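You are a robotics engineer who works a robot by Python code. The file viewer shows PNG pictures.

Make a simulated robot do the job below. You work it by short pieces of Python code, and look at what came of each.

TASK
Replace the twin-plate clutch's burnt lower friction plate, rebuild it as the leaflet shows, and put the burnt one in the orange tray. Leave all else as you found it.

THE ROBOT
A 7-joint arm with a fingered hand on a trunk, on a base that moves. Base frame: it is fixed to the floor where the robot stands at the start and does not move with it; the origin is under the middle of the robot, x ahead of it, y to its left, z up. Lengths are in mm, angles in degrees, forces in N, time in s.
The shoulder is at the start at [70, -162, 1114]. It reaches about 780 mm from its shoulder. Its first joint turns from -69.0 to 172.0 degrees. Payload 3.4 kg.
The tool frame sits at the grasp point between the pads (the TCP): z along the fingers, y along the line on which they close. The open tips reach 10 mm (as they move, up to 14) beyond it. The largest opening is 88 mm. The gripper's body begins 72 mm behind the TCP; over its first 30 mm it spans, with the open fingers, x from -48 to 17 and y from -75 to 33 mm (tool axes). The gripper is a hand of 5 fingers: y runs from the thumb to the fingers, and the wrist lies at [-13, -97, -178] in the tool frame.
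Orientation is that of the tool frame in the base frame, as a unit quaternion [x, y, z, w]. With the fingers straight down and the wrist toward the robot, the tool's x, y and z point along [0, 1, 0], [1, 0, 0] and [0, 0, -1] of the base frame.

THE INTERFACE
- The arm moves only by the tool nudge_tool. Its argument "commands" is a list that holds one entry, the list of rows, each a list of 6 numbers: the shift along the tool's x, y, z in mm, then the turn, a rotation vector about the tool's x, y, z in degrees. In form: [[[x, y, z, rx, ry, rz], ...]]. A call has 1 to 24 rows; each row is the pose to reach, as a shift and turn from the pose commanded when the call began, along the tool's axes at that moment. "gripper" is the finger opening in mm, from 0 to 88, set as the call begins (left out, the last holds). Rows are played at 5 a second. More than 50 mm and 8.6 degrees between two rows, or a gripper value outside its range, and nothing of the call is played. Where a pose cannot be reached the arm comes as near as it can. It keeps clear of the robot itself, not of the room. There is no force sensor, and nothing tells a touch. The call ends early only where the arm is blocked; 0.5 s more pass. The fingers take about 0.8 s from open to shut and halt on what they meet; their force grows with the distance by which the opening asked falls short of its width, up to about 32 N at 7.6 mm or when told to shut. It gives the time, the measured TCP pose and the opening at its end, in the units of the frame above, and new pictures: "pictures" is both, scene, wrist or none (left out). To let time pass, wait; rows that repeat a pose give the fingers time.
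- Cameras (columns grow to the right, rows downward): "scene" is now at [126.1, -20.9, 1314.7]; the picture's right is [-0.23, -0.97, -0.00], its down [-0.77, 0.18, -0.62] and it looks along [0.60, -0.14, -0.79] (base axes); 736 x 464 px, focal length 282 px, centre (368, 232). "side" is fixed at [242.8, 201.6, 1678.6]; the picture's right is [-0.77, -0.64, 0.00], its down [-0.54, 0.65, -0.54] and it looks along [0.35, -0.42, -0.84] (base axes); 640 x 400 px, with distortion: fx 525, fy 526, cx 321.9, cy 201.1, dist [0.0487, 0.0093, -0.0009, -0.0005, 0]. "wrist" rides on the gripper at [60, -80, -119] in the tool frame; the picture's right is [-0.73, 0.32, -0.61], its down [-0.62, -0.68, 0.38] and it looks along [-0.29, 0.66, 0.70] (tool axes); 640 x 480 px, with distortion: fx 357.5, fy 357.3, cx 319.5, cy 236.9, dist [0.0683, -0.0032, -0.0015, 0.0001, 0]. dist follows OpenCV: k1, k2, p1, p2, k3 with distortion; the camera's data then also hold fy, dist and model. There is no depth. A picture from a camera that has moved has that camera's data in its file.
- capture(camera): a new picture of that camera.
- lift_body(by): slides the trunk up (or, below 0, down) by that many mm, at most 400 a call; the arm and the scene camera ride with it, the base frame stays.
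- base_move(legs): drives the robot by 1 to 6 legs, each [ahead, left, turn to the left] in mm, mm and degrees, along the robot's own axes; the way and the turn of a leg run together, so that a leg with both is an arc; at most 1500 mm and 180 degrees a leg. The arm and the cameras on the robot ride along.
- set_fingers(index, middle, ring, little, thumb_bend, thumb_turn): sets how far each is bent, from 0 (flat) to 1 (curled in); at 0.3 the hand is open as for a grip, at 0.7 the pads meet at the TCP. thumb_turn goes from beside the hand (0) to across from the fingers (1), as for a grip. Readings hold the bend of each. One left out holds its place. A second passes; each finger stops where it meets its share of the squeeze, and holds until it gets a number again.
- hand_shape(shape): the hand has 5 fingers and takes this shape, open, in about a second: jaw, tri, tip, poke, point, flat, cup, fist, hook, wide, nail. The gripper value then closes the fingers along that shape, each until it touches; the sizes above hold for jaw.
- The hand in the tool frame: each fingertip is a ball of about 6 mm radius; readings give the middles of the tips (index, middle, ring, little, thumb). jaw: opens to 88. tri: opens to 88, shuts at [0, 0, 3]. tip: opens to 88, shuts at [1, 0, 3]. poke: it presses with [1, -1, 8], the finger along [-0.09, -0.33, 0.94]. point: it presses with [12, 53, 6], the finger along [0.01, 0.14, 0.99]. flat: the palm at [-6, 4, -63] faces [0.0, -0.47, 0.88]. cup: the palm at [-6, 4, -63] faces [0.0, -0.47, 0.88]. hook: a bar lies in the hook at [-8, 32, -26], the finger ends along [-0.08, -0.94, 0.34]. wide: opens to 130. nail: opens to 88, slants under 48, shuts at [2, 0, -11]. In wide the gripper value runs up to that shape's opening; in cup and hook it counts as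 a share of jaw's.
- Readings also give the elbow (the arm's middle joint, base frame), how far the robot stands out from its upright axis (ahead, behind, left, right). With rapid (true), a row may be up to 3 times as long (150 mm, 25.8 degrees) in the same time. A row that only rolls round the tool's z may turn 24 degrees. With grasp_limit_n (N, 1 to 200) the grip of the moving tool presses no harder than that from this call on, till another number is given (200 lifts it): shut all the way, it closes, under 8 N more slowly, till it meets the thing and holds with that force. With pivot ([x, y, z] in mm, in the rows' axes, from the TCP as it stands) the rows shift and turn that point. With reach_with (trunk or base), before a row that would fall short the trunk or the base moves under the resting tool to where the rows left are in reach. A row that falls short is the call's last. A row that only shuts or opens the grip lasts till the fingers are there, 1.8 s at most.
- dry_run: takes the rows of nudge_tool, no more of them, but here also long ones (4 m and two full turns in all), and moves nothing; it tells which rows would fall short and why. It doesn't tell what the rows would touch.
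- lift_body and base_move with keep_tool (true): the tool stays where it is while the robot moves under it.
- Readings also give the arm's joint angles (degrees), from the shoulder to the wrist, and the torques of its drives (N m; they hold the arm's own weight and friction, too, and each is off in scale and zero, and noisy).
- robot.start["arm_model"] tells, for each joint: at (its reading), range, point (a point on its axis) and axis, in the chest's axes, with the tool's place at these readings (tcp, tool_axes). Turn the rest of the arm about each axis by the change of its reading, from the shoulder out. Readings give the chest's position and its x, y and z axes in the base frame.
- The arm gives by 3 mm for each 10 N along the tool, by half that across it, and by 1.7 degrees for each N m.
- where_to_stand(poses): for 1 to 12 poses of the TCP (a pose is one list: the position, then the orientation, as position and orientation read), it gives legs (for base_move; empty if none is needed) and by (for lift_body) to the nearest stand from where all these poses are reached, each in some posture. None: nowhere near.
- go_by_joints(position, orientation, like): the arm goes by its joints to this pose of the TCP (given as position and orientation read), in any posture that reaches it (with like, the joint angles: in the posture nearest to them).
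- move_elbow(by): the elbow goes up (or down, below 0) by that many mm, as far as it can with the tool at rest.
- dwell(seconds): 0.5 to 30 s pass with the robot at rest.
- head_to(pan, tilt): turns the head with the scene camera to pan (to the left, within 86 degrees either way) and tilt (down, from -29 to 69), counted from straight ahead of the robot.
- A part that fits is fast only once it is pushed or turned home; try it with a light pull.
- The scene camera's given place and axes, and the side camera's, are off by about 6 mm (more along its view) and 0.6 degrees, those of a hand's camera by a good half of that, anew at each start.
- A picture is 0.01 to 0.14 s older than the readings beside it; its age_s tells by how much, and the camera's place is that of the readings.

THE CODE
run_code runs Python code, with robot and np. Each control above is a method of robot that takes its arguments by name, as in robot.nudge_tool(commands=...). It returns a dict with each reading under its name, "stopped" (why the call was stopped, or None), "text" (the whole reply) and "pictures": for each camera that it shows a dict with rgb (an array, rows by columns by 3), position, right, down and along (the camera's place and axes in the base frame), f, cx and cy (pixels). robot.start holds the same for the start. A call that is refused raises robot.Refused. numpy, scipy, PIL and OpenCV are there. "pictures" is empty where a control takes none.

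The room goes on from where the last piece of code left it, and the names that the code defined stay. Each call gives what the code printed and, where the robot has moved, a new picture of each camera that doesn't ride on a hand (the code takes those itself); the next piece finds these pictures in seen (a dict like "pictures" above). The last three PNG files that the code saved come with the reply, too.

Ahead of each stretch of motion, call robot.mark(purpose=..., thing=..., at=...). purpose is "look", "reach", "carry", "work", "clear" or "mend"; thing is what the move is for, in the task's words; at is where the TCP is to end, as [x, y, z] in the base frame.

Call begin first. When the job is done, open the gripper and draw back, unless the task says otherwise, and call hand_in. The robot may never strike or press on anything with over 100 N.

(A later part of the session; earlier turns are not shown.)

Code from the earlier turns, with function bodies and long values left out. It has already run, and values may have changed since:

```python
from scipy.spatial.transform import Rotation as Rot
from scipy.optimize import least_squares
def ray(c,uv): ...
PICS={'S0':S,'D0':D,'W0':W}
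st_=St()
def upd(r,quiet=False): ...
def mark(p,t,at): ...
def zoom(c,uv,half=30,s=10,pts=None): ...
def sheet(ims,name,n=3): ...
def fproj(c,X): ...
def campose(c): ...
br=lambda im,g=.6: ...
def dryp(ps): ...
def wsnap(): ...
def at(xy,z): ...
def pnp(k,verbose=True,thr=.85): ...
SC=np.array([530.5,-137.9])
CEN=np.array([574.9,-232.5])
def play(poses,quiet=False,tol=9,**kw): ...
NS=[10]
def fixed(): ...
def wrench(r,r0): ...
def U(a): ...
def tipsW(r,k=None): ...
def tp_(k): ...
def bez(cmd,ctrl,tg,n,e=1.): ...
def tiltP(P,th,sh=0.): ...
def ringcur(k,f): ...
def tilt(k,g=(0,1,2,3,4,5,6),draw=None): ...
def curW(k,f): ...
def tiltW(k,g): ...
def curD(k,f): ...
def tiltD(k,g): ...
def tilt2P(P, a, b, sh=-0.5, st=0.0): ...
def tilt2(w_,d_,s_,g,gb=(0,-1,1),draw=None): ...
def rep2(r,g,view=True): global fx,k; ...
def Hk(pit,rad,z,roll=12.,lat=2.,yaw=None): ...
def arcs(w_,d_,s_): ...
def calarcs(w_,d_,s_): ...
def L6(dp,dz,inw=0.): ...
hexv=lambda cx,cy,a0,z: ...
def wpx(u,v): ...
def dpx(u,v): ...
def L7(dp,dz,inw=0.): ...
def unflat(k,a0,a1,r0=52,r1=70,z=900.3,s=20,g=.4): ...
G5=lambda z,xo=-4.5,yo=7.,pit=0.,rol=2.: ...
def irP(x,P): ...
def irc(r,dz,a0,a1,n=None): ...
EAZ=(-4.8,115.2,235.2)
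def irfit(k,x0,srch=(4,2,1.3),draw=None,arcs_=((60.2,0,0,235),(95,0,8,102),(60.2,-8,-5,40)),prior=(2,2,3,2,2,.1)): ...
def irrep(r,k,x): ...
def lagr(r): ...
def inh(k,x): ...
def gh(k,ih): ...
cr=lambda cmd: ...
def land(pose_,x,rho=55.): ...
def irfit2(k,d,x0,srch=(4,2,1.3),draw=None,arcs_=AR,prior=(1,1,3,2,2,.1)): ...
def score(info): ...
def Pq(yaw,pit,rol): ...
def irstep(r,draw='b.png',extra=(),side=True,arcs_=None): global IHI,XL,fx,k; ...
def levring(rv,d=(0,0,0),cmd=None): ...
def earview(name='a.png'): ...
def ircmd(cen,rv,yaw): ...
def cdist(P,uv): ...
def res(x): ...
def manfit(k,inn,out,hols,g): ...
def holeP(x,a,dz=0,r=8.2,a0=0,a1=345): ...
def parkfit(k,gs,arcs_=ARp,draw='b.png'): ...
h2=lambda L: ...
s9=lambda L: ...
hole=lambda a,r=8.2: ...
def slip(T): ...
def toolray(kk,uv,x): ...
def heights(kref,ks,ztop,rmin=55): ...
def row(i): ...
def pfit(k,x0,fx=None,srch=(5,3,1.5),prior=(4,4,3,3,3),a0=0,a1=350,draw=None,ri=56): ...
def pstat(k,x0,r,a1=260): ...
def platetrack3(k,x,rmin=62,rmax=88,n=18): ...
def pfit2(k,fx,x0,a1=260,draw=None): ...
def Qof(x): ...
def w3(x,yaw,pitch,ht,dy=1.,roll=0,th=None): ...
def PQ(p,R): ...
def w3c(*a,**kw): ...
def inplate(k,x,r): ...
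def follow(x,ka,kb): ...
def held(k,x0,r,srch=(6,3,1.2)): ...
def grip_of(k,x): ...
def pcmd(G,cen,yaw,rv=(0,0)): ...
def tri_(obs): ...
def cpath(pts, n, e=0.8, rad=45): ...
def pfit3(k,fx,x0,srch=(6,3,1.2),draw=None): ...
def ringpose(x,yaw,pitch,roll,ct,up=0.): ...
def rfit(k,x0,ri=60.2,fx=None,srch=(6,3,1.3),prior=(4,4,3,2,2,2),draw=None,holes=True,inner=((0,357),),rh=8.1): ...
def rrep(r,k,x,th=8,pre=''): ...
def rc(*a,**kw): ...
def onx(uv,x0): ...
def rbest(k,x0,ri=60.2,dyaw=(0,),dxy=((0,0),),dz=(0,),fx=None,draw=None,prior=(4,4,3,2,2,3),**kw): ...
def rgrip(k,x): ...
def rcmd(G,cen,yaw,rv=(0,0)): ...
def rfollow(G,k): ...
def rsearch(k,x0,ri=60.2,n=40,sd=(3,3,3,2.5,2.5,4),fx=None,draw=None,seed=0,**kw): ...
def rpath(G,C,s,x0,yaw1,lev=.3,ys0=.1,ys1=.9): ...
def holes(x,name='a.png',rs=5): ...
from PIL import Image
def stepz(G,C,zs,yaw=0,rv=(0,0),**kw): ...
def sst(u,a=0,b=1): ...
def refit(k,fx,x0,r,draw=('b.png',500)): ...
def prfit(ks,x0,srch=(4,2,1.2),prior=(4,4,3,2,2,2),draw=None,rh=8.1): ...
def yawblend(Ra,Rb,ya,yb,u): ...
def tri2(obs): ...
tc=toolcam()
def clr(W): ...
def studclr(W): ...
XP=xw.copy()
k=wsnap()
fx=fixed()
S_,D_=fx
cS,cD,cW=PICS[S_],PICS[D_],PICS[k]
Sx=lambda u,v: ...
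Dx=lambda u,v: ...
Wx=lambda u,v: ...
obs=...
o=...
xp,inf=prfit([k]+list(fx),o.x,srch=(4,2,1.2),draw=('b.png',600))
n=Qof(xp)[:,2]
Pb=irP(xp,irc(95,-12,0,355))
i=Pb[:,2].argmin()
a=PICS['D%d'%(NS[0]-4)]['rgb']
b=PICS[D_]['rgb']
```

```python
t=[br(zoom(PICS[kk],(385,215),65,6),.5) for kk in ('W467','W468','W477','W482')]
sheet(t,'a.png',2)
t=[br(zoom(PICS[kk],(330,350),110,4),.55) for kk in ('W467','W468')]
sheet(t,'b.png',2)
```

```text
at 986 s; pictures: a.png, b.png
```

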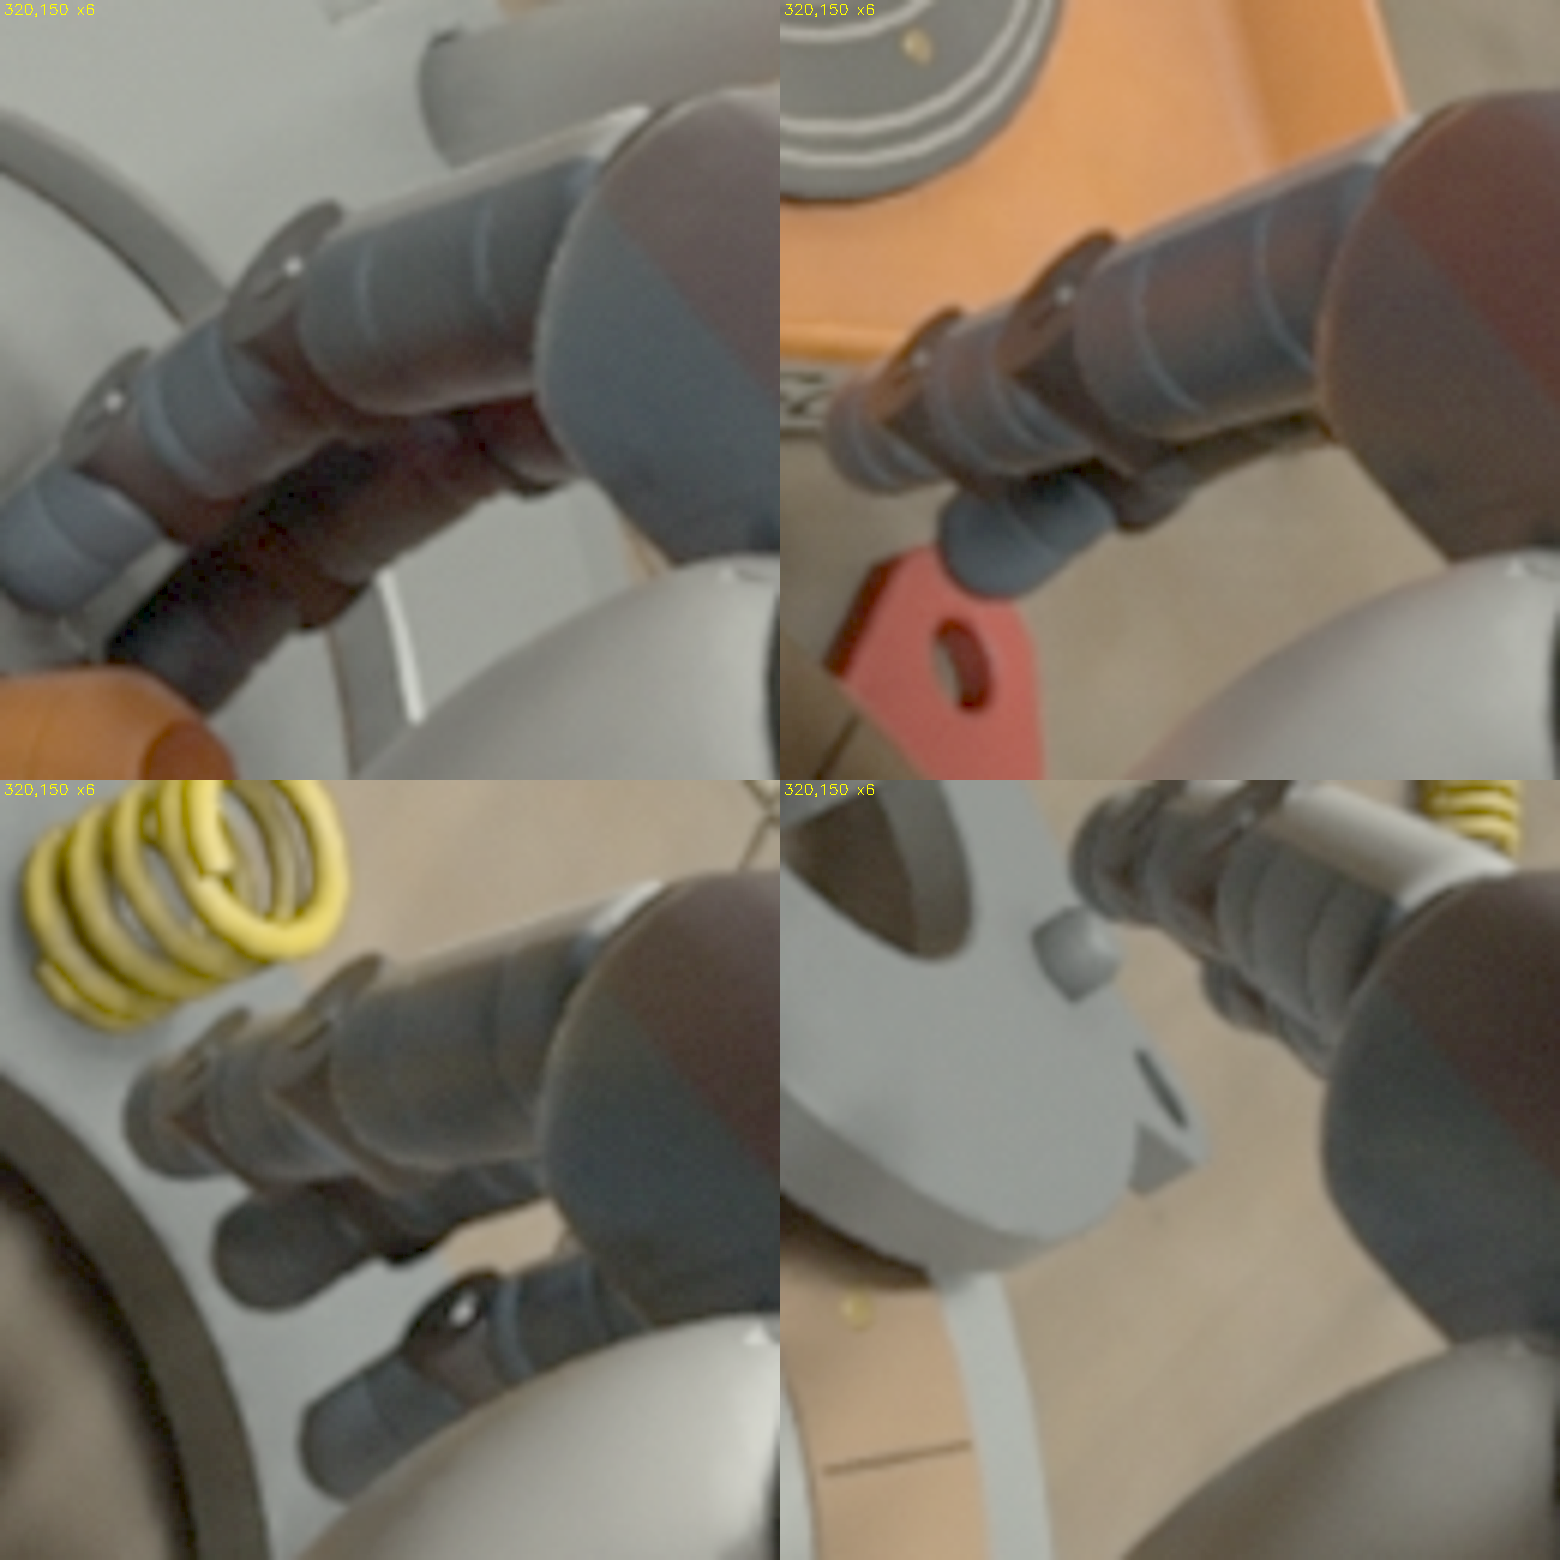

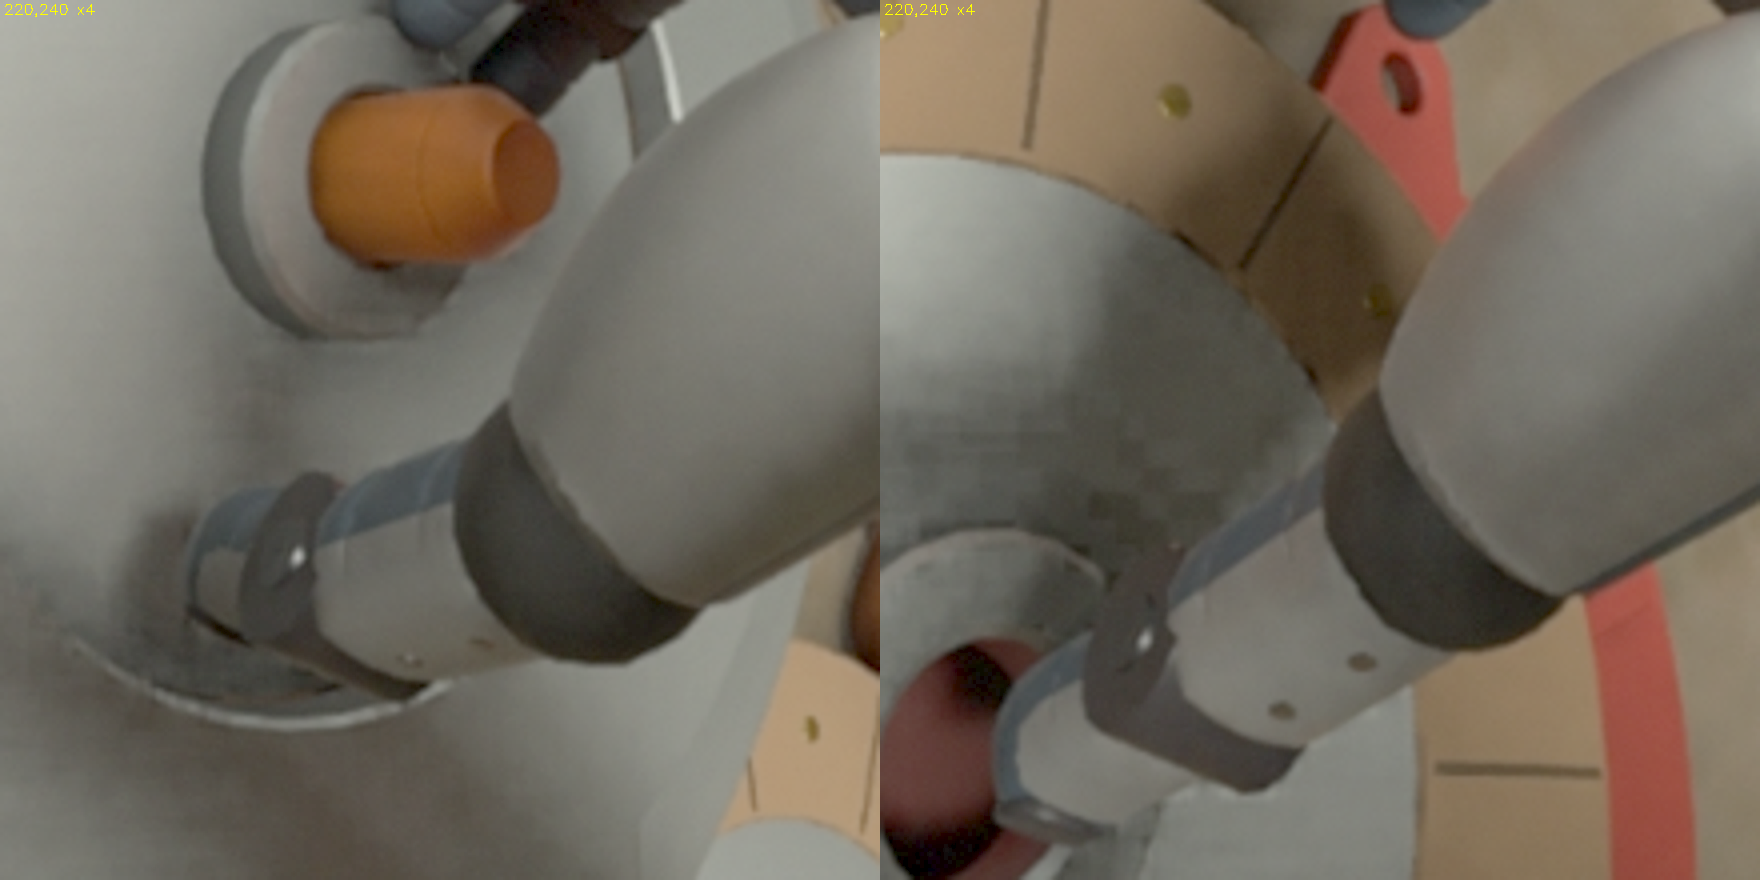

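```python
px=lambda u,v:np.array([320+(u%780+.5)/6-.5,150+(v%780+.5)/6-.5])
D={'W467':((7,31.3,3.7),px(110,408),px(288,272)),'W468':((6.3,50.1,2.4),px(917,362),px(1060,300)),'W477':((6.6,59.3,-2.9),px(200,1070),px(322,1035))}
def chain(uv,P,L,dx):
    v=ray(tc,uv); v=v/np.linalg.norm(v); o=tc['position']-np.array([dx,0,0]); b=(P-o)@v; d2=np.sum((P-o)**2)-b*b
    return o+v*(b-np.sqrt(max(L*L-d2,0)))
for L1,L2 in ((15,20),(17,22),(19,24)):
    print(L1,L2)
    for kk,(tip,a,b) in D.items():
        A=chain(a,np.array(tip),L1,7); B=chain(b,A,L2,8); print('  ',kk,tip,A.round(1),B.round(1))
for L in (17,20):
  for nm,uv,tip in (('W467',(293,379),(.9,-25.7,2.4)),('W477',(285.75,342),(7.6,-23.8,2.9)),('W479',(287.5,338.75),(6.8,-24.7,5.4)),('W466',(277,355),(9.2,-42.5,3)),('W469',(286.25,400),(-.3,-51.2,1.8))):
    print(L,nm,tip,chain(np.array(uv),np.array(tip),L,8).round(1))
print(robot.start['text'][:200])
```

```text
15 20
   W467 (7, 31.3, 3.7) [ 5.3 41.2 -7.9] [  4.5  44.2 -27.6]
   W468 (6.3, 50.1, 2.4) [  6.3  43.8 -11.2] [  5.7  37.6 -30.2]
   W477 (6.6, 59.3, -2.9) [  5.7  50.9 -15.3] [  5.3  41.4 -32.9]
17 22
   W467 (7, 31.3, 3.7) [  7.5  36.  -12.6] [  8.3  34.8 -34.6]
   W468 (6.3, 50.1, 2.4) [  7.   42.2 -12.6] [  7.2  33.9 -33. ]
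   W477 (6.6, 59.3, -2.9) [  6.4  49.3 -16.6] [  6.7  37.8 -35.4]
19 24
   W467 (7, 31.3, 3.7) [  8.6  33.3 -15.1] [ 10.6  29.2 -38.7]
   W468 (6.3, 50.1, 2.4) [  7.6  40.6 -14. ] [  8.7  30.4 -35.7]
   W477 (6.6, 59.3, -2.9) [  7.   47.6 -17.9] [  8.1  34.4 -37.9]
17 W467 (0.9, -25.7, 2.4) [ -5.3 -36.9  -8.7]
17 W477 (7.6, -23.8, 2.9) [  5.  -29.5 -12.9]
17 W479 (6.8, -24.7, 5.4) [  4.1 -27.3 -11.2]
17 W466 (9.2, -42.5, 3) [  5.3 -34.5 -11.5]
17 W469 (-0.3, -51.2, 1.8) [ -2.9 -45.8 -14.1]
20 W467 (0.9, -25.7, 2.4) [ -3.3 -38.4 -12.4]
20 W477 (7.6, -23.8, 2.9) [  6.3 -30.9 -15.7]
20 W479 (6.8, -24.7, 5.4) [  5.5 -28.8 -14.1]
20 W466 (9.2, -42.5, 3) [  7.4 -36.4 -16. ]
20 W469 (-0.3, -51.2, 1.8) [ -0.9 -47.  -17.8]
time: 0.0
position: [325.6, -440.0, 1123.5]
orientation: [0.707, 0.707, 0.001, -0.001]
finger_gap: 87.6
shape: jaw
bend: [0.3, 0.3, 0.3, 0.3, 0.3, 0.97]
fingertips: [[5.1, 49.2, 1.7], [-8.6, 50.0, 2.7
at 986 s; pictures: none, as the robot has not moved
```

```python
XP=xp.copy(); XP[2]=900; XP[3]=-25.2; XP[4]=-6.6
ent=np.array([(6,42,3.5),(-9,42,3.5),(-24,43,0),(-45,63,-31),(9,-30,2.5)]); fin=np.array([(6.5,57,-1),(-10,61,1),(-24,60,-3),(-45,63,-31),(9,-37,3.)])
dP=np.zeros(3); dR=np.eye(3)
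def rel(W,x): L=(W-x[:3])@Qof(x); return 'rho',np.hypot(L[:,0],L[:,1]).round().astype(int).tolist(),'bb',(-L[:,2]-12).round().astype(int).tolist()
for CT in ((-6,7,-23),(-15,7,-23),(-20,7,-23)):
  print(CT)
  for yw in (24,30,36,42):
    p_,R_=rc(XP,yw,4,-10,CT)
    print(' ',yw,clr(ent@R_.T+p_),'|',clr(fin@R_.T+p_))
  print(rel(ent@R_.T+p_,XP),rel(fin@R_.T+p_,XP))
X1=np.r_[519.7,-98,900.5,-24.3,-7,28]
print('first pose')
for yw in (36,42,48):
    p_,R_=rc(X1,yw,4,-10,(-7,7,-23)); print(' ',yw,clr(ent@R_.T+p_),'|',clr(fin@R_.T+p_))
```

```text
(-6, 7, -23)
  24 fw [0, -6, -6, -3] ear 9 stud 21 tab 11 S3 -0 | fw [9, -2, -6, -1] ear 12 stud 25 tab 12 S3 7
  30 fw [3, -6, -6, -6] ear 6 stud 18 tab 9 S3 2 | fw [12, 3, -4, -6] ear 10 stud 22 tab 10 S3 9
  36 fw [5, -5, -6, -6] ear 3 stud 15 tab 8 S3 4 | fw [16, 7, 1, -6] ear 8 stud 19 tab 8 S3 11
  42 fw [7, -2, -6, -6] ear 0 stud 12 tab 7 S3 6 | fw [19, 11, 6, -6] ear 7 stud 16 tab 6 S3 13
('rho', [34, 34, 41, 68, 40], 'bb', [19, 16, 10, -23, 13]) ('rho', [49, 53, 56, 68, 47], 'bb', [15, 15, 8, -23, 13])
(-15, 7, -23)
  24 fw [7, -4, -6, 5] ear 16 stud 28 tab 6 S3 -1 | fw [15, 4, -3, 6] ear 18 stud 31 tab 7 S3 6
  30 fw [9, -1, -6, 1] ear 13 stud 25 tab 4 S3 1 | fw [18, 8, 1, 2] ear 16 stud 28 tab 5 S3 8
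  36 fw [11, 1, -6, -2] ear 10 stud 22 tab 3 S3 3 | fw [21, 12, 6, -2] ear 13 stud 26 tab 3 S3 10
  42 fw [13, 4, -2, -6] ear 7 stud 20 tab 2 S3 5 | fw [24, 16, 10, -6] ear 11 stud 23 tab 1 S3 12
('rho', [37, 33, 37, 63, 43], 'bb', [20, 18, 12, -21, 15]) ('rho', [51, 52, 53, 63, 50], 'bb', [17, 16, 10, -21, 15])
(-20, 7, -23)
  24 fw [11, 0, -6, 9] ear 20 stud 31 tab 3 S3 1 | fw [19, 8, 0, 10] ear 22 stud 35 tab 4 S3 7
  30 fw [13, 2, -6, 5] ear 17 stud 29 tab 1 S3 2 | fw [22, 12, 5, 6] ear 19 stud 32 tab 2 S3 9
  36 fw [14, 4, -3, 2] ear 14 stud 26 tab 0 S3 3 | fw [24, 15, 9, 2] ear 17 stud 29 tab 0 S3 10
  42 fw [16, 7, 0, -2] ear 11 stud 24 tab -1 S3 5 | fw [27, 18, 13, -3] ear 15 stud 27 tab -1 S3 12
('rho', [39, 34, 35, 61, 46], 'bb', [21, 18, 12, -20, 15]) ('rho', [53, 52, 52, 61, 52], 'bb', [18, 17, 11, -20, 15])
first pose
  36 fw [11, 0, -6, 5] ear 24 stud 34 tab 8 S3 6 | fw [20, 10, 2, 6] ear 29 stud 40 tab 9 S3 21
  42 fw [13, 3, -4, 1] ear 22 stud 33 tab 7 S3 5 | fw [23, 14, 7, 1] ear 27 stud 37 tab 7 S3 21
  48 fw [16, 6, 0, -3] ear 20 stud 31 tab 6 S3 5 | fw [26, 18, 12, -3] ear 25 stud 34 tab 5 S3 21
at 986 s; pictures: none, as the robot has not moved
```

```python
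YP=44; CTa=(-17,7,-13)
entA=np.array([(6,42,3.5),(-9,42,3.5),(-24,47,0),(-45,63,-31),(11,-28,2.5)])
p_,R_=rc(XP,YP,4,-10,CTa); print(clr(entA@R_.T+p_),rel(entA@R_.T+p_,XP))
tg=rc(XP,YP,4,-10,CTa,up=36)
ps=bez(st_.cmd,[st_.cmd[0]+[0,18,14]],tg,9,e=.7)
F=np.array(st_.r['fingertips']); TB=np.array([[-6,-50,-22],[-5,-32,-45],[-8,-15,-60],[-35,14,-68]])
for p_,R_ in ps:
    W=np.vstack([F,TB])@R_.T+p_; print(p_.round(),int(studclr(W)),((W[:5]-XP[:3])@Qof(XP)[:,2]).round().tolist())
print(dryp(ps).split('fingertips')[0],max(np.degrees(Rot.from_matrix(a[1].T@b[1]).magnitude()) for a,b in zip(ps[:-1],ps[1:])))
```

```text
fw [20, 11, 8, 2] ear 13 stud 26 tab 9 S3 5 ('rho', [39, 34, 40, 62, 44], 'bb', [11, 8, 2, -31, 6])
[ 508. -127.  943.] 25 [45.0, 36.0, 36.0, 43.0, 40.0]
[ 509. -122.  945.] 29 [49.0, 41.0, 42.0, 49.0, 44.0]
[ 510. -115.  944.] 32 [50.0, 43.0, 45.0, 54.0, 47.0]
[ 513. -108.  940.] 34 [49.0, 43.0, 47.0, 56.0, 46.0]
[ 515. -101.  934.] 37 [46.0, 41.0, 46.0, 57.0, 44.0]
[518. -96. 928.] 37 [42.0, 38.0, 44.0, 57.0, 41.0]
[520. -92. 922.] 38 [37.0, 35.0, 42.0, 56.0, 38.0]
[521. -89. 918.] 39 [34.0, 33.0, 40.0, 55.0, 35.0]
[522. -87. 915.] 39 [32.0, 31.0, 39.0, 54.0, 33.0]
every row is in reach
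 4.214230365046459
at 986 s; pictures: scene, side
```

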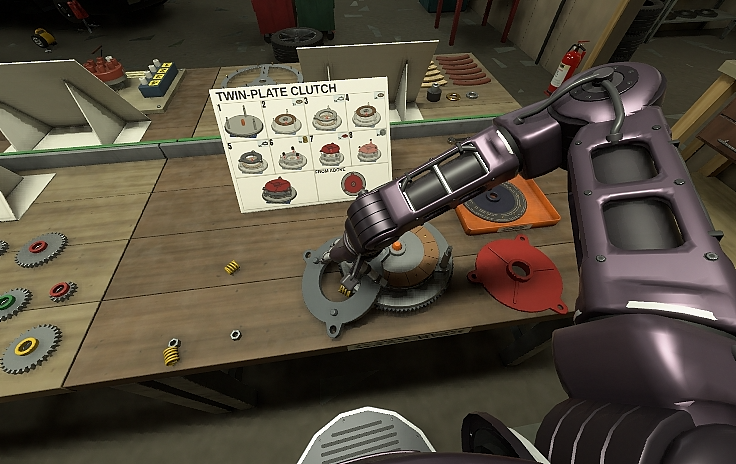

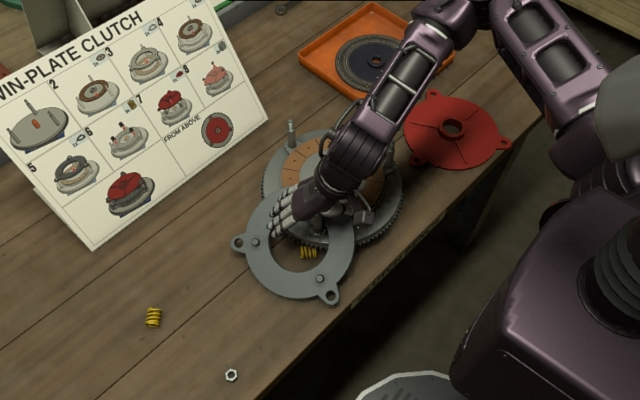

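```python
CTa=(-16,6,-13)
mark('mend','pressure ring',tg[0])
r=play(ps)
for i in range(2):
    r=upd(robot.set_fingers(index=.37,middle=.37,ring=.33,little=0.,thumb_bend=.54,thumb_turn=.89),True); print(r['bend'],r['fingertips'])
    if r['fingertips'][4][1]>-36: break
rb=r; k=wsnap(); pnp(k); fx=fixed()
xw,inf=prfit([k],XP,srch=(8,4,2,1.2),draw=('b.png',900)); print(xw,inf); rrep(r,k,xw,12)
p,R=campose(PICS[k]); print(p-st_.cmd[0],np.degrees(Rot.from_matrix(R@st_.cmd[1].T).as_rotvec()))
```

```text
t=988.3 p [522.3 -87.8 915.4] yaw 39.9 z-ax [  9.59 -32.74] gap 129.9 q [97.1, 8.4, -127.8, 122.0, 45.7, -79.0, 72.5]  
   err [-0.09 -0.56  0.55] [ 0.04  0.56 -0.06]
[0.37, 0.14, 0.33, 0.0, 0.37, 0.92] [[5.2, 43.0, 3.0], [-9.5, 68.9, 1.9], [-23.4, 47.9, -0.3], [-44.9, 64.0, -30.4], [11.9, -31.6, 3.3]]
W488 n 17 med 0.17 sg [0.47 0.49 0.39] tcp [521.45 -88.06 916.11] -cmd [-0.95 -0.82  1.25] rot [ 0.18  0.55 -0.17]
[541.22 -98.56 899.91 -26.32  -7.44  43.85] 47:0.31 27:0.37 5:0.35 10:0.29 0 13:0.42 0
 W488 [541.2 -98.6 899.9 -26.3  -7.4  43.9] ct [-10.2  12.7  22.3] n [-8.  -4.1] relyaw 4.1 
     below bottom [-26.7 -28.  -33.7 -30.8] rho [36.2 57.6 38.1 49.6] az [ 34.   8. -10. 155.] tips [[5.2, 43.0, 3.0], [-9.5, 68.9, 1.9], [-23.4, 47.9, -0.3], [11.9, -31.6, 3.3]] t 989.6
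[-0.95 -0.82  1.25] [ 0.18  0.55 -0.17]
at 990 s; pictures: scene, side, b.png
```

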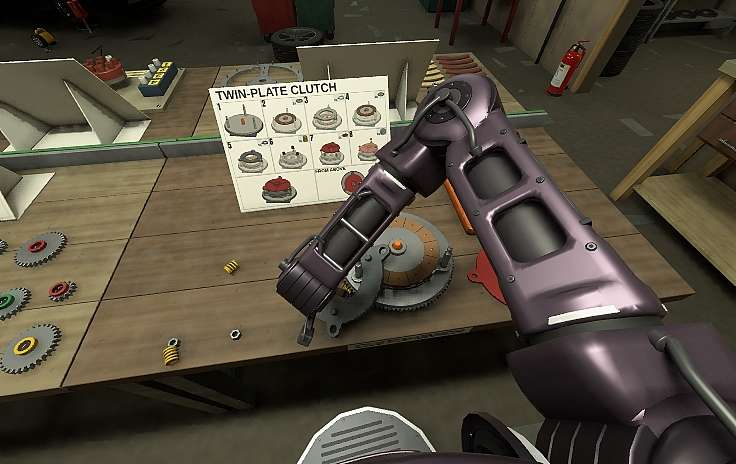

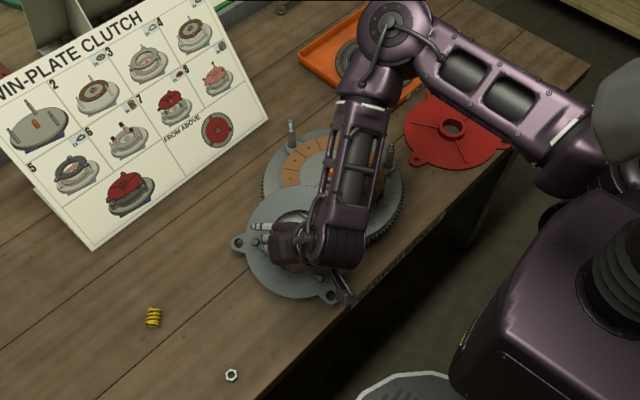

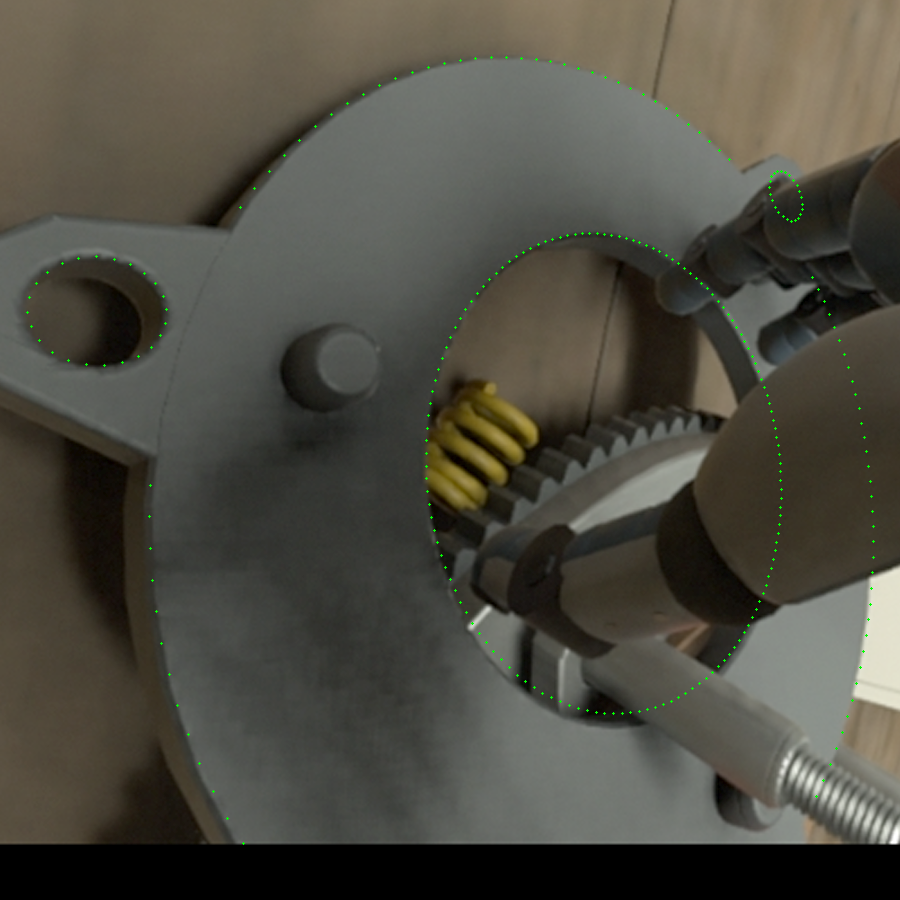

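```python
XP=xw.copy(); dP=p-st_.cmd[0]; dR=R@st_.cmd[1].T
mark('mend','pressure ring',rc(XP,YP,4,-10,CTa)[0])
r=play([rc(XP,YP,4,-10,CTa,up=h) for h in (34,31,29)],quiet=True); print(r['fingertips'])
if r['fingertips'][1][1]>47 or r['fingertips'][4][1]<-28:
    r=upd(robot.set_fingers(index=.37,middle=.37,ring=.33,thumb_bend=.54),True); print(r['fingertips'])
if r['fingertips'][1][1]<47 and r['fingertips'][4][1]>-28:
    r=play([rc(XP,YP,4,-10,CTa,up=h) for h in (24,17,10,4,1)],quiet=True)
k=wsnap(); x1,inf=prfit([k],XP,srch=(6,3,1.2),draw=('b.png',900)); print(inf,r['bend']); rrep(r,k,x1,12); print(wrench(r,rb)[0].round(1)); print(clr(tipsW(r,k)))
```

```text
[[5.5, 41.6, 2.8], [-9.7, 69.6, 1.2], [-23.4, 47.9, -0.3], [-44.9, 64.0, -30.4], [12.8, -24.6, 1.7]]
[[5.5, 41.6, 2.8], [-11.3, 80.3, -6.4], [-23.4, 47.9, -0.3], [-44.9, 64.0, -30.4], [11.8, -25.9, 1.3]]
34:0.30 33:0.22 6:0.59 10:0.45 0 10:0.49 0 [0.37, 0.06, 0.33, 0.0, 0.49, 0.92]
 W489 [541.3 -97.9 900.5 -25.7  -7.3  43.8] ct [-11.6   7.4  14.6] n [-10.5  -4.3] relyaw 4.1 
     below bottom [-17.9 -27.  -25.7 -23.3] rho [39.6 74.3 42.6 41.3] az [ 33.   8.  -8. 146.] tips [[5.5, 41.6, 2.8], [-11.3, 80.3, -6.4], [-23.4, 47.9, -0.3], [11.8, -25.9, 1.3]] t 992.1
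[-0.4  1.1 -0.7 -0.2 -0.2 -0.1]
fw [35, 55, 29, 22] ear 27 stud 38 tab 35 S3 22
at 992 s; pictures: scene, side, b.png
```

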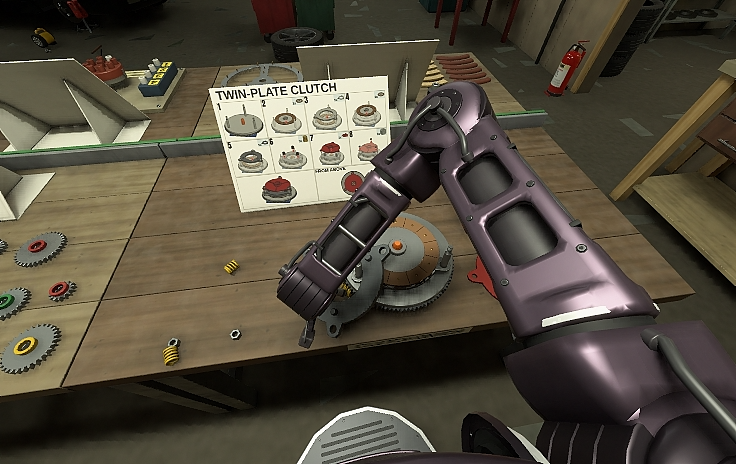

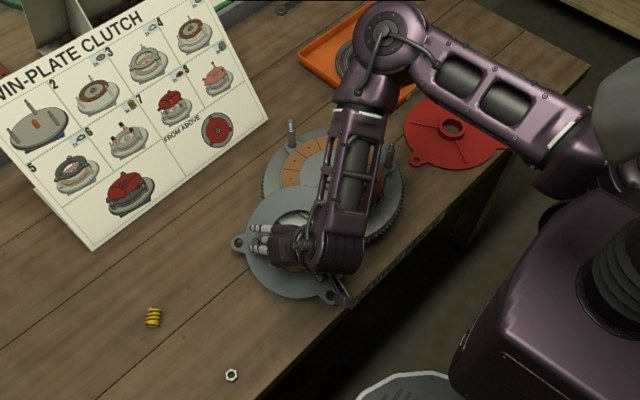

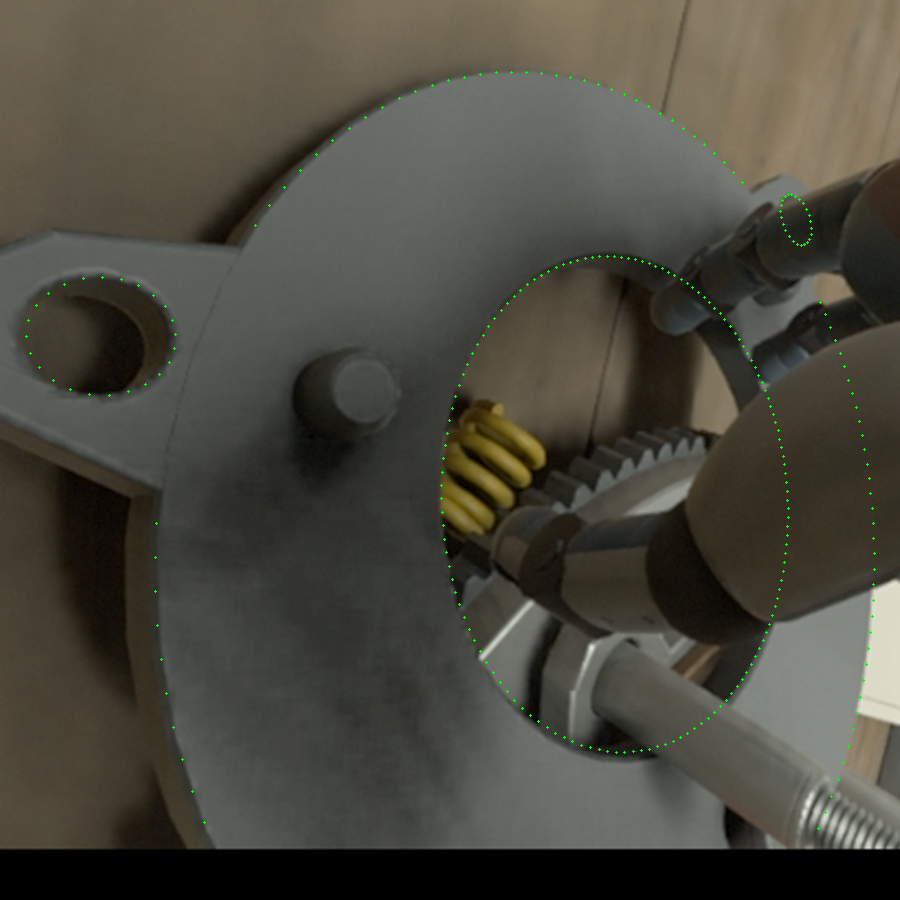

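```python
r=play([rc(XP,YP,4,-10,CTa,up=h) for h in (35,41,44)],quiet=True); print(r['fingertips'][1])
if r['fingertips'][1][1]>47:
    r=upd(robot.set_fingers(middle=.37),True); print(r['fingertips'])
if r['fingertips'][1][1]<47 and r['fingertips'][4][1]>-28:
    r=play([rc(XP,YP,4,-10,CTa,up=h) for h in (39,31,22,13,6,2,1)],quiet=True)
k=wsnap(); x1,inf=prfit([k],XP,srch=(6,3,1.2),draw=('b.png',900)); print(inf,r['bend']); rrep(r,k,x1,12); print(wrench(r,rb)[0].round(1)); print(clr(tipsW(r,k)))
```

```text
[-11.3, 80.3, -6.4]
[[5.5, 41.6, 2.8], [-9.9, 54.7, 4.6], [-23.4, 47.9, -0.3], [-44.9, 64.0, -30.4], [12.3, -25.3, 1.8]]
34:0.24 31:0.16 1:0.45 7:0.16 0 15:0.30 0 [0.37, 0.26, 0.33, 0.0, 0.55, 0.92]
 W490 [541.1 -98.3 901.1 -25.5  -7.1  43.4] ct [-8.9  7.7 29.1] n [-10.7  -4.2] relyaw 3.8 
     below bottom [-32.6 -32.8 -40.6 -37.2] rho [40.2 48.7 43.2 40.6] az [ 33.   9.  -7. 145.] tips [[5.5, 41.6, 2.8], [-9.9, 54.7, 4.6], [-23.4, 47.9, -0.3], [12.3, -25.3, 1.8]] t 994.5
[ 1.   0.7 -0.1 -0.2  0.1 -0.2]
fw [44, 42, 42, 36] ear 36 stud 44 tab 48 S3 34
at 995 s; pictures: scene, side, b.png
```

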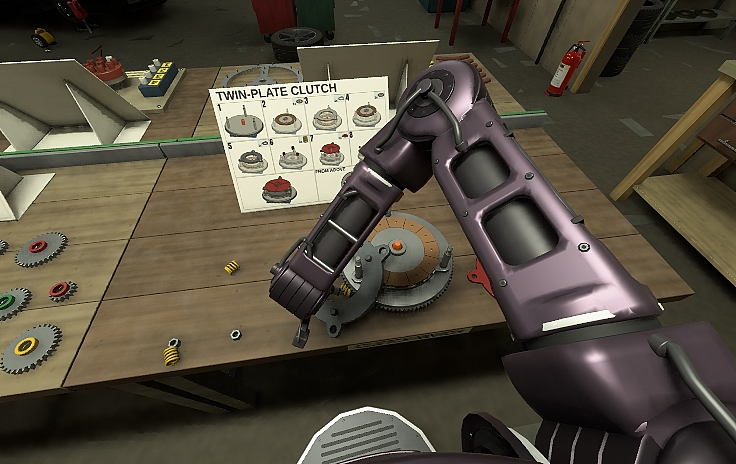

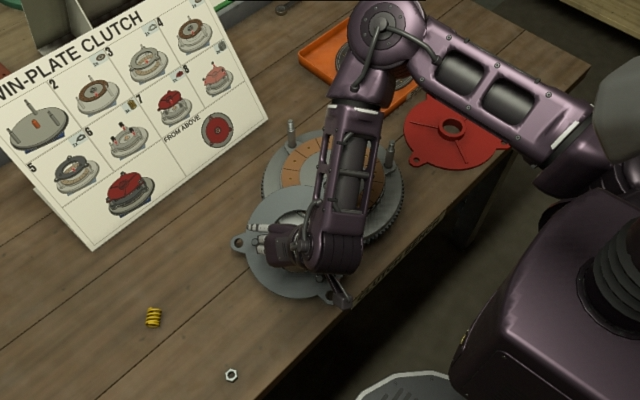

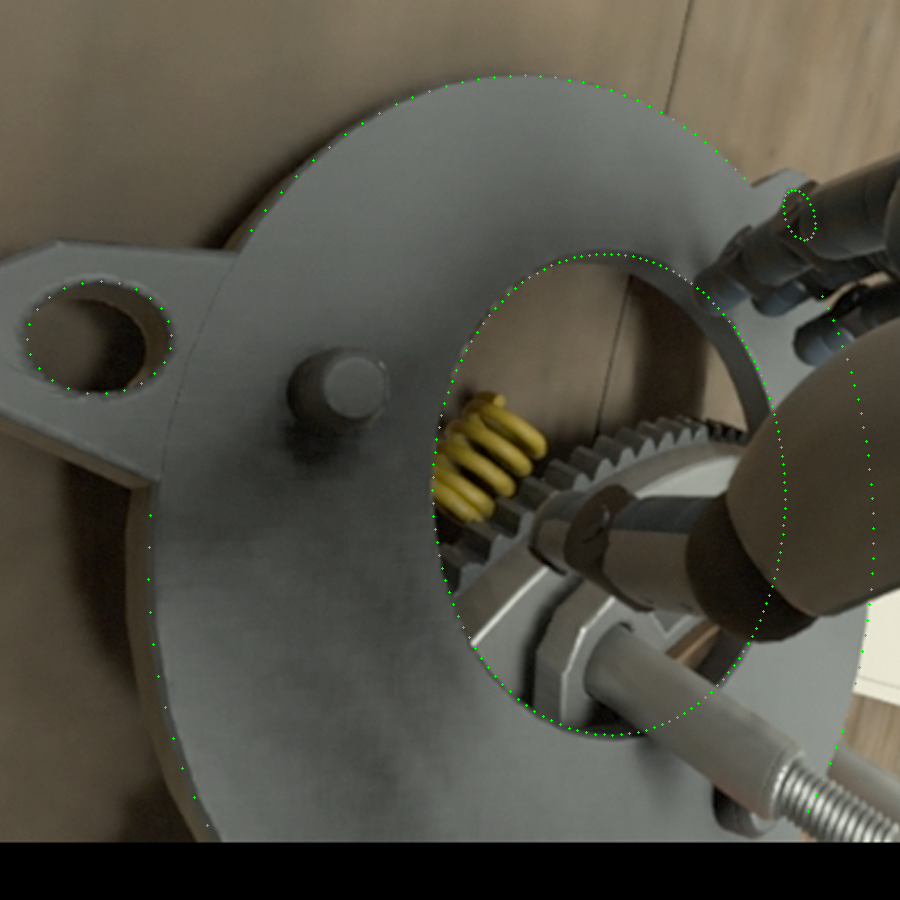

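```python
CTa=(-15.5,7.5,-13)
r=play([rc(XP,YP,4,-10,CTa,up=h) for h in (41,37,33)],quiet=True); print(r['fingertips'])
if r['fingertips'][1][1]<50:
    r=play([rc(XP,YP,4,-10,CTa,up=h) for h in (28,21,13,6,2,1)],quiet=True)
k=wsnap(); x1,inf=prfit([k],XP,srch=(6,3,1.2),draw=('b.png',900)); print(inf,r['bend']); rrep(r,k,x1,12); print(wrench(r,rb)[0].round(1)); print(clr(tipsW(r,k)))
```

```text
[[5.5, 41.6, 2.8], [-10.5, 42.9, 4.3], [-23.4, 47.9, -0.3], [-44.9, 64.0, -30.4], [12.3, -25.3, 1.8]]
36:0.43 25:0.37 4:0.26 8:0.18 0 17:0.28 0 [0.37, 0.38, 0.33, 0.0, 0.55, 0.92]
 W491 [541.4 -98.5 901.2 -25.5  -6.9  43.4] ct [-15.9   6.1 -12.9] n [-10.8  -4. ] relyaw 3.9 
     below bottom [9.9 7.7 1.9 5.5] rho [38.5 33.9 42.1 41.1] az [ 32.  10.  -9. 147.] tips [[5.5, 41.6, 2.8], [-9.1, 41.1, 3.4], [-23.4, 47.9, -0.3], [12.3, -25.3, 1.8]] t 997.3
[-0.7 -0.2  0.4  0.1  0.   0.1]
fw [21, 12, 10, 3] ear 14 stud 25 tab 11 S3 1
at 997 s; pictures: scene, side, b.png
```

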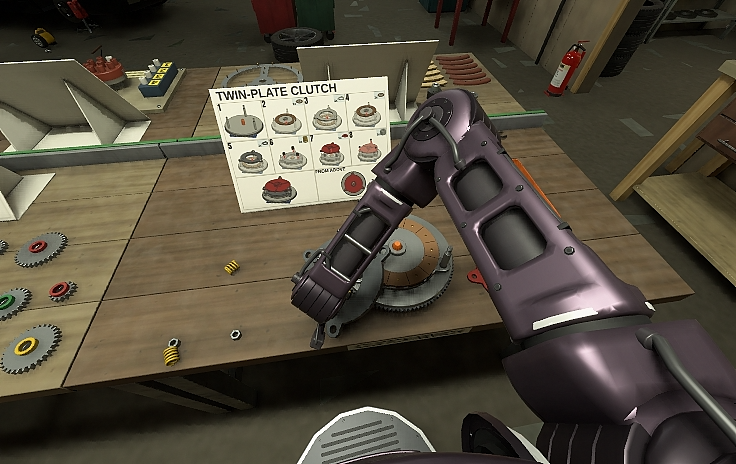

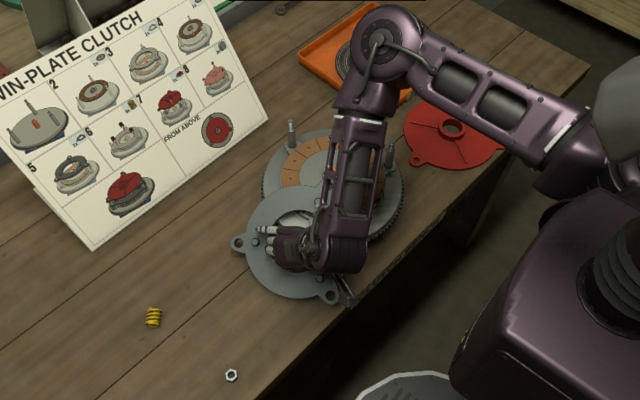

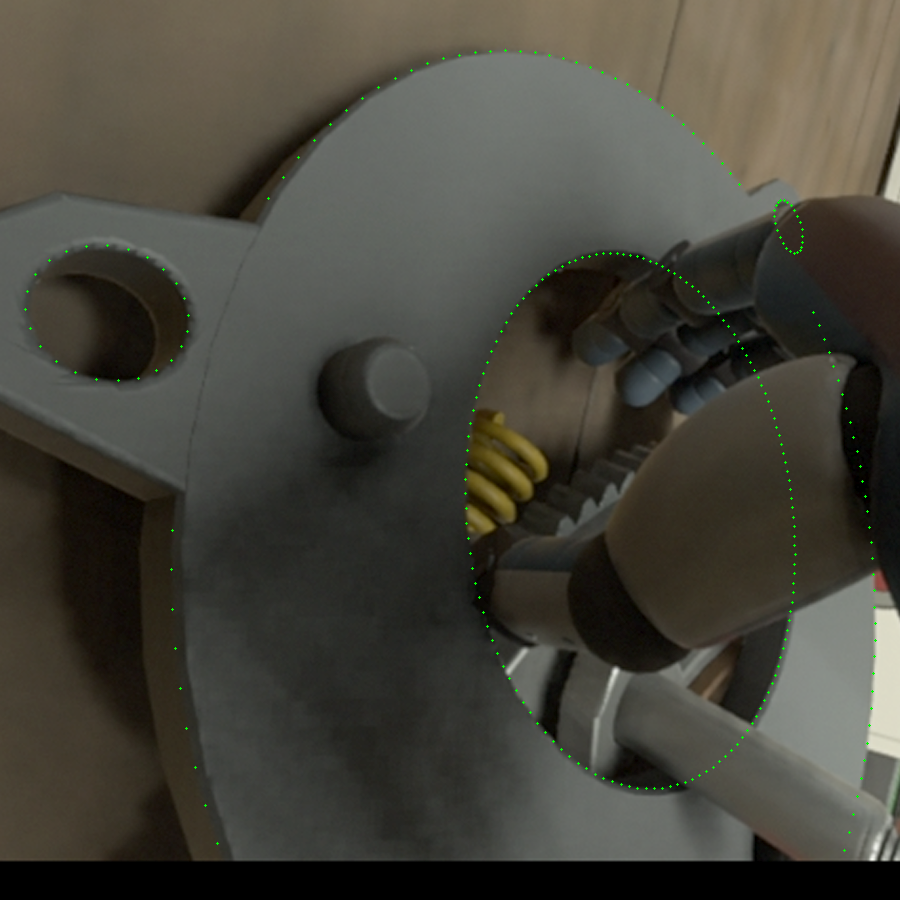

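```python
p0,R0=st_.cmd; u=np.r_[U(168)[:2],0]; rb=r
mark('mend','pressure ring',p0+29*u)
r=play([(p0+a*u,R0) for a in (3,8,14,20,25,28,29)],quiet=True); print(wrench(r,rb)[0].round(1))
k=wsnap(); fx=fixed()
def prsearch(ks,seeds,srch=(8,4,2,1.2),draw=None,prior=(6,6,4,3,3,5)):
    out=[]
    for x0 in seeds:
        x,inf=prfit(ks,np.array(x0,float),srch=srch,prior=prior); sc=sum(int(t.split(':')[0])*np.exp(-float(t.split(':')[1])**2/.3) for t in inf.split() if ':' in t); out.append((sc,x,inf))
    out.sort(key=lambda a:-a[0]); return prfit(ks,out[0][1],srch=(2,1.2),prior=prior,draw=draw)+(round(out[0][0]),)
x2,inf,sc=prsearch([k],[np.r_[x1[:2]+a*u[:2],901,-24.8,-7,43.4+d] for a in (14,21) for d in (-8,0,8)],draw=('b.png',900)); print(inf,sc,r['bend']); rrep(r,k,x2,12); print(np.linalg.norm(x2[:2]-CEN[:2]))
```

```text
[-2.2  1.9 -4.3 -0.4 -0.6 -0.2]
37:0.25 30:0.26 10:0.28 8:0.41 0 5:0.08 0 72 [0.37, 0.35, 0.33, 0.0, 0.59, 0.95]
 W492 [521.7 -97.3 899.5 -23.5  -9.4  33.1] ct [-22.3   9.7  -7.1] n [-10.6  -7.2] relyaw -6.5 
     below bottom [ 6.8  5.3 -0.8 -1.2] rho [39.2 34.  37.1 43.1] az [ 46.  26.   1. 144.] tips [[5.5, 41.6, 2.8], [-8.0, 43.4, 3.6], [-23.4, 47.9, -0.3], [8.1, -21.3, 2.2]] t 999.3
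145.34015645750625
at 999 s; pictures: scene, side, b.png
```

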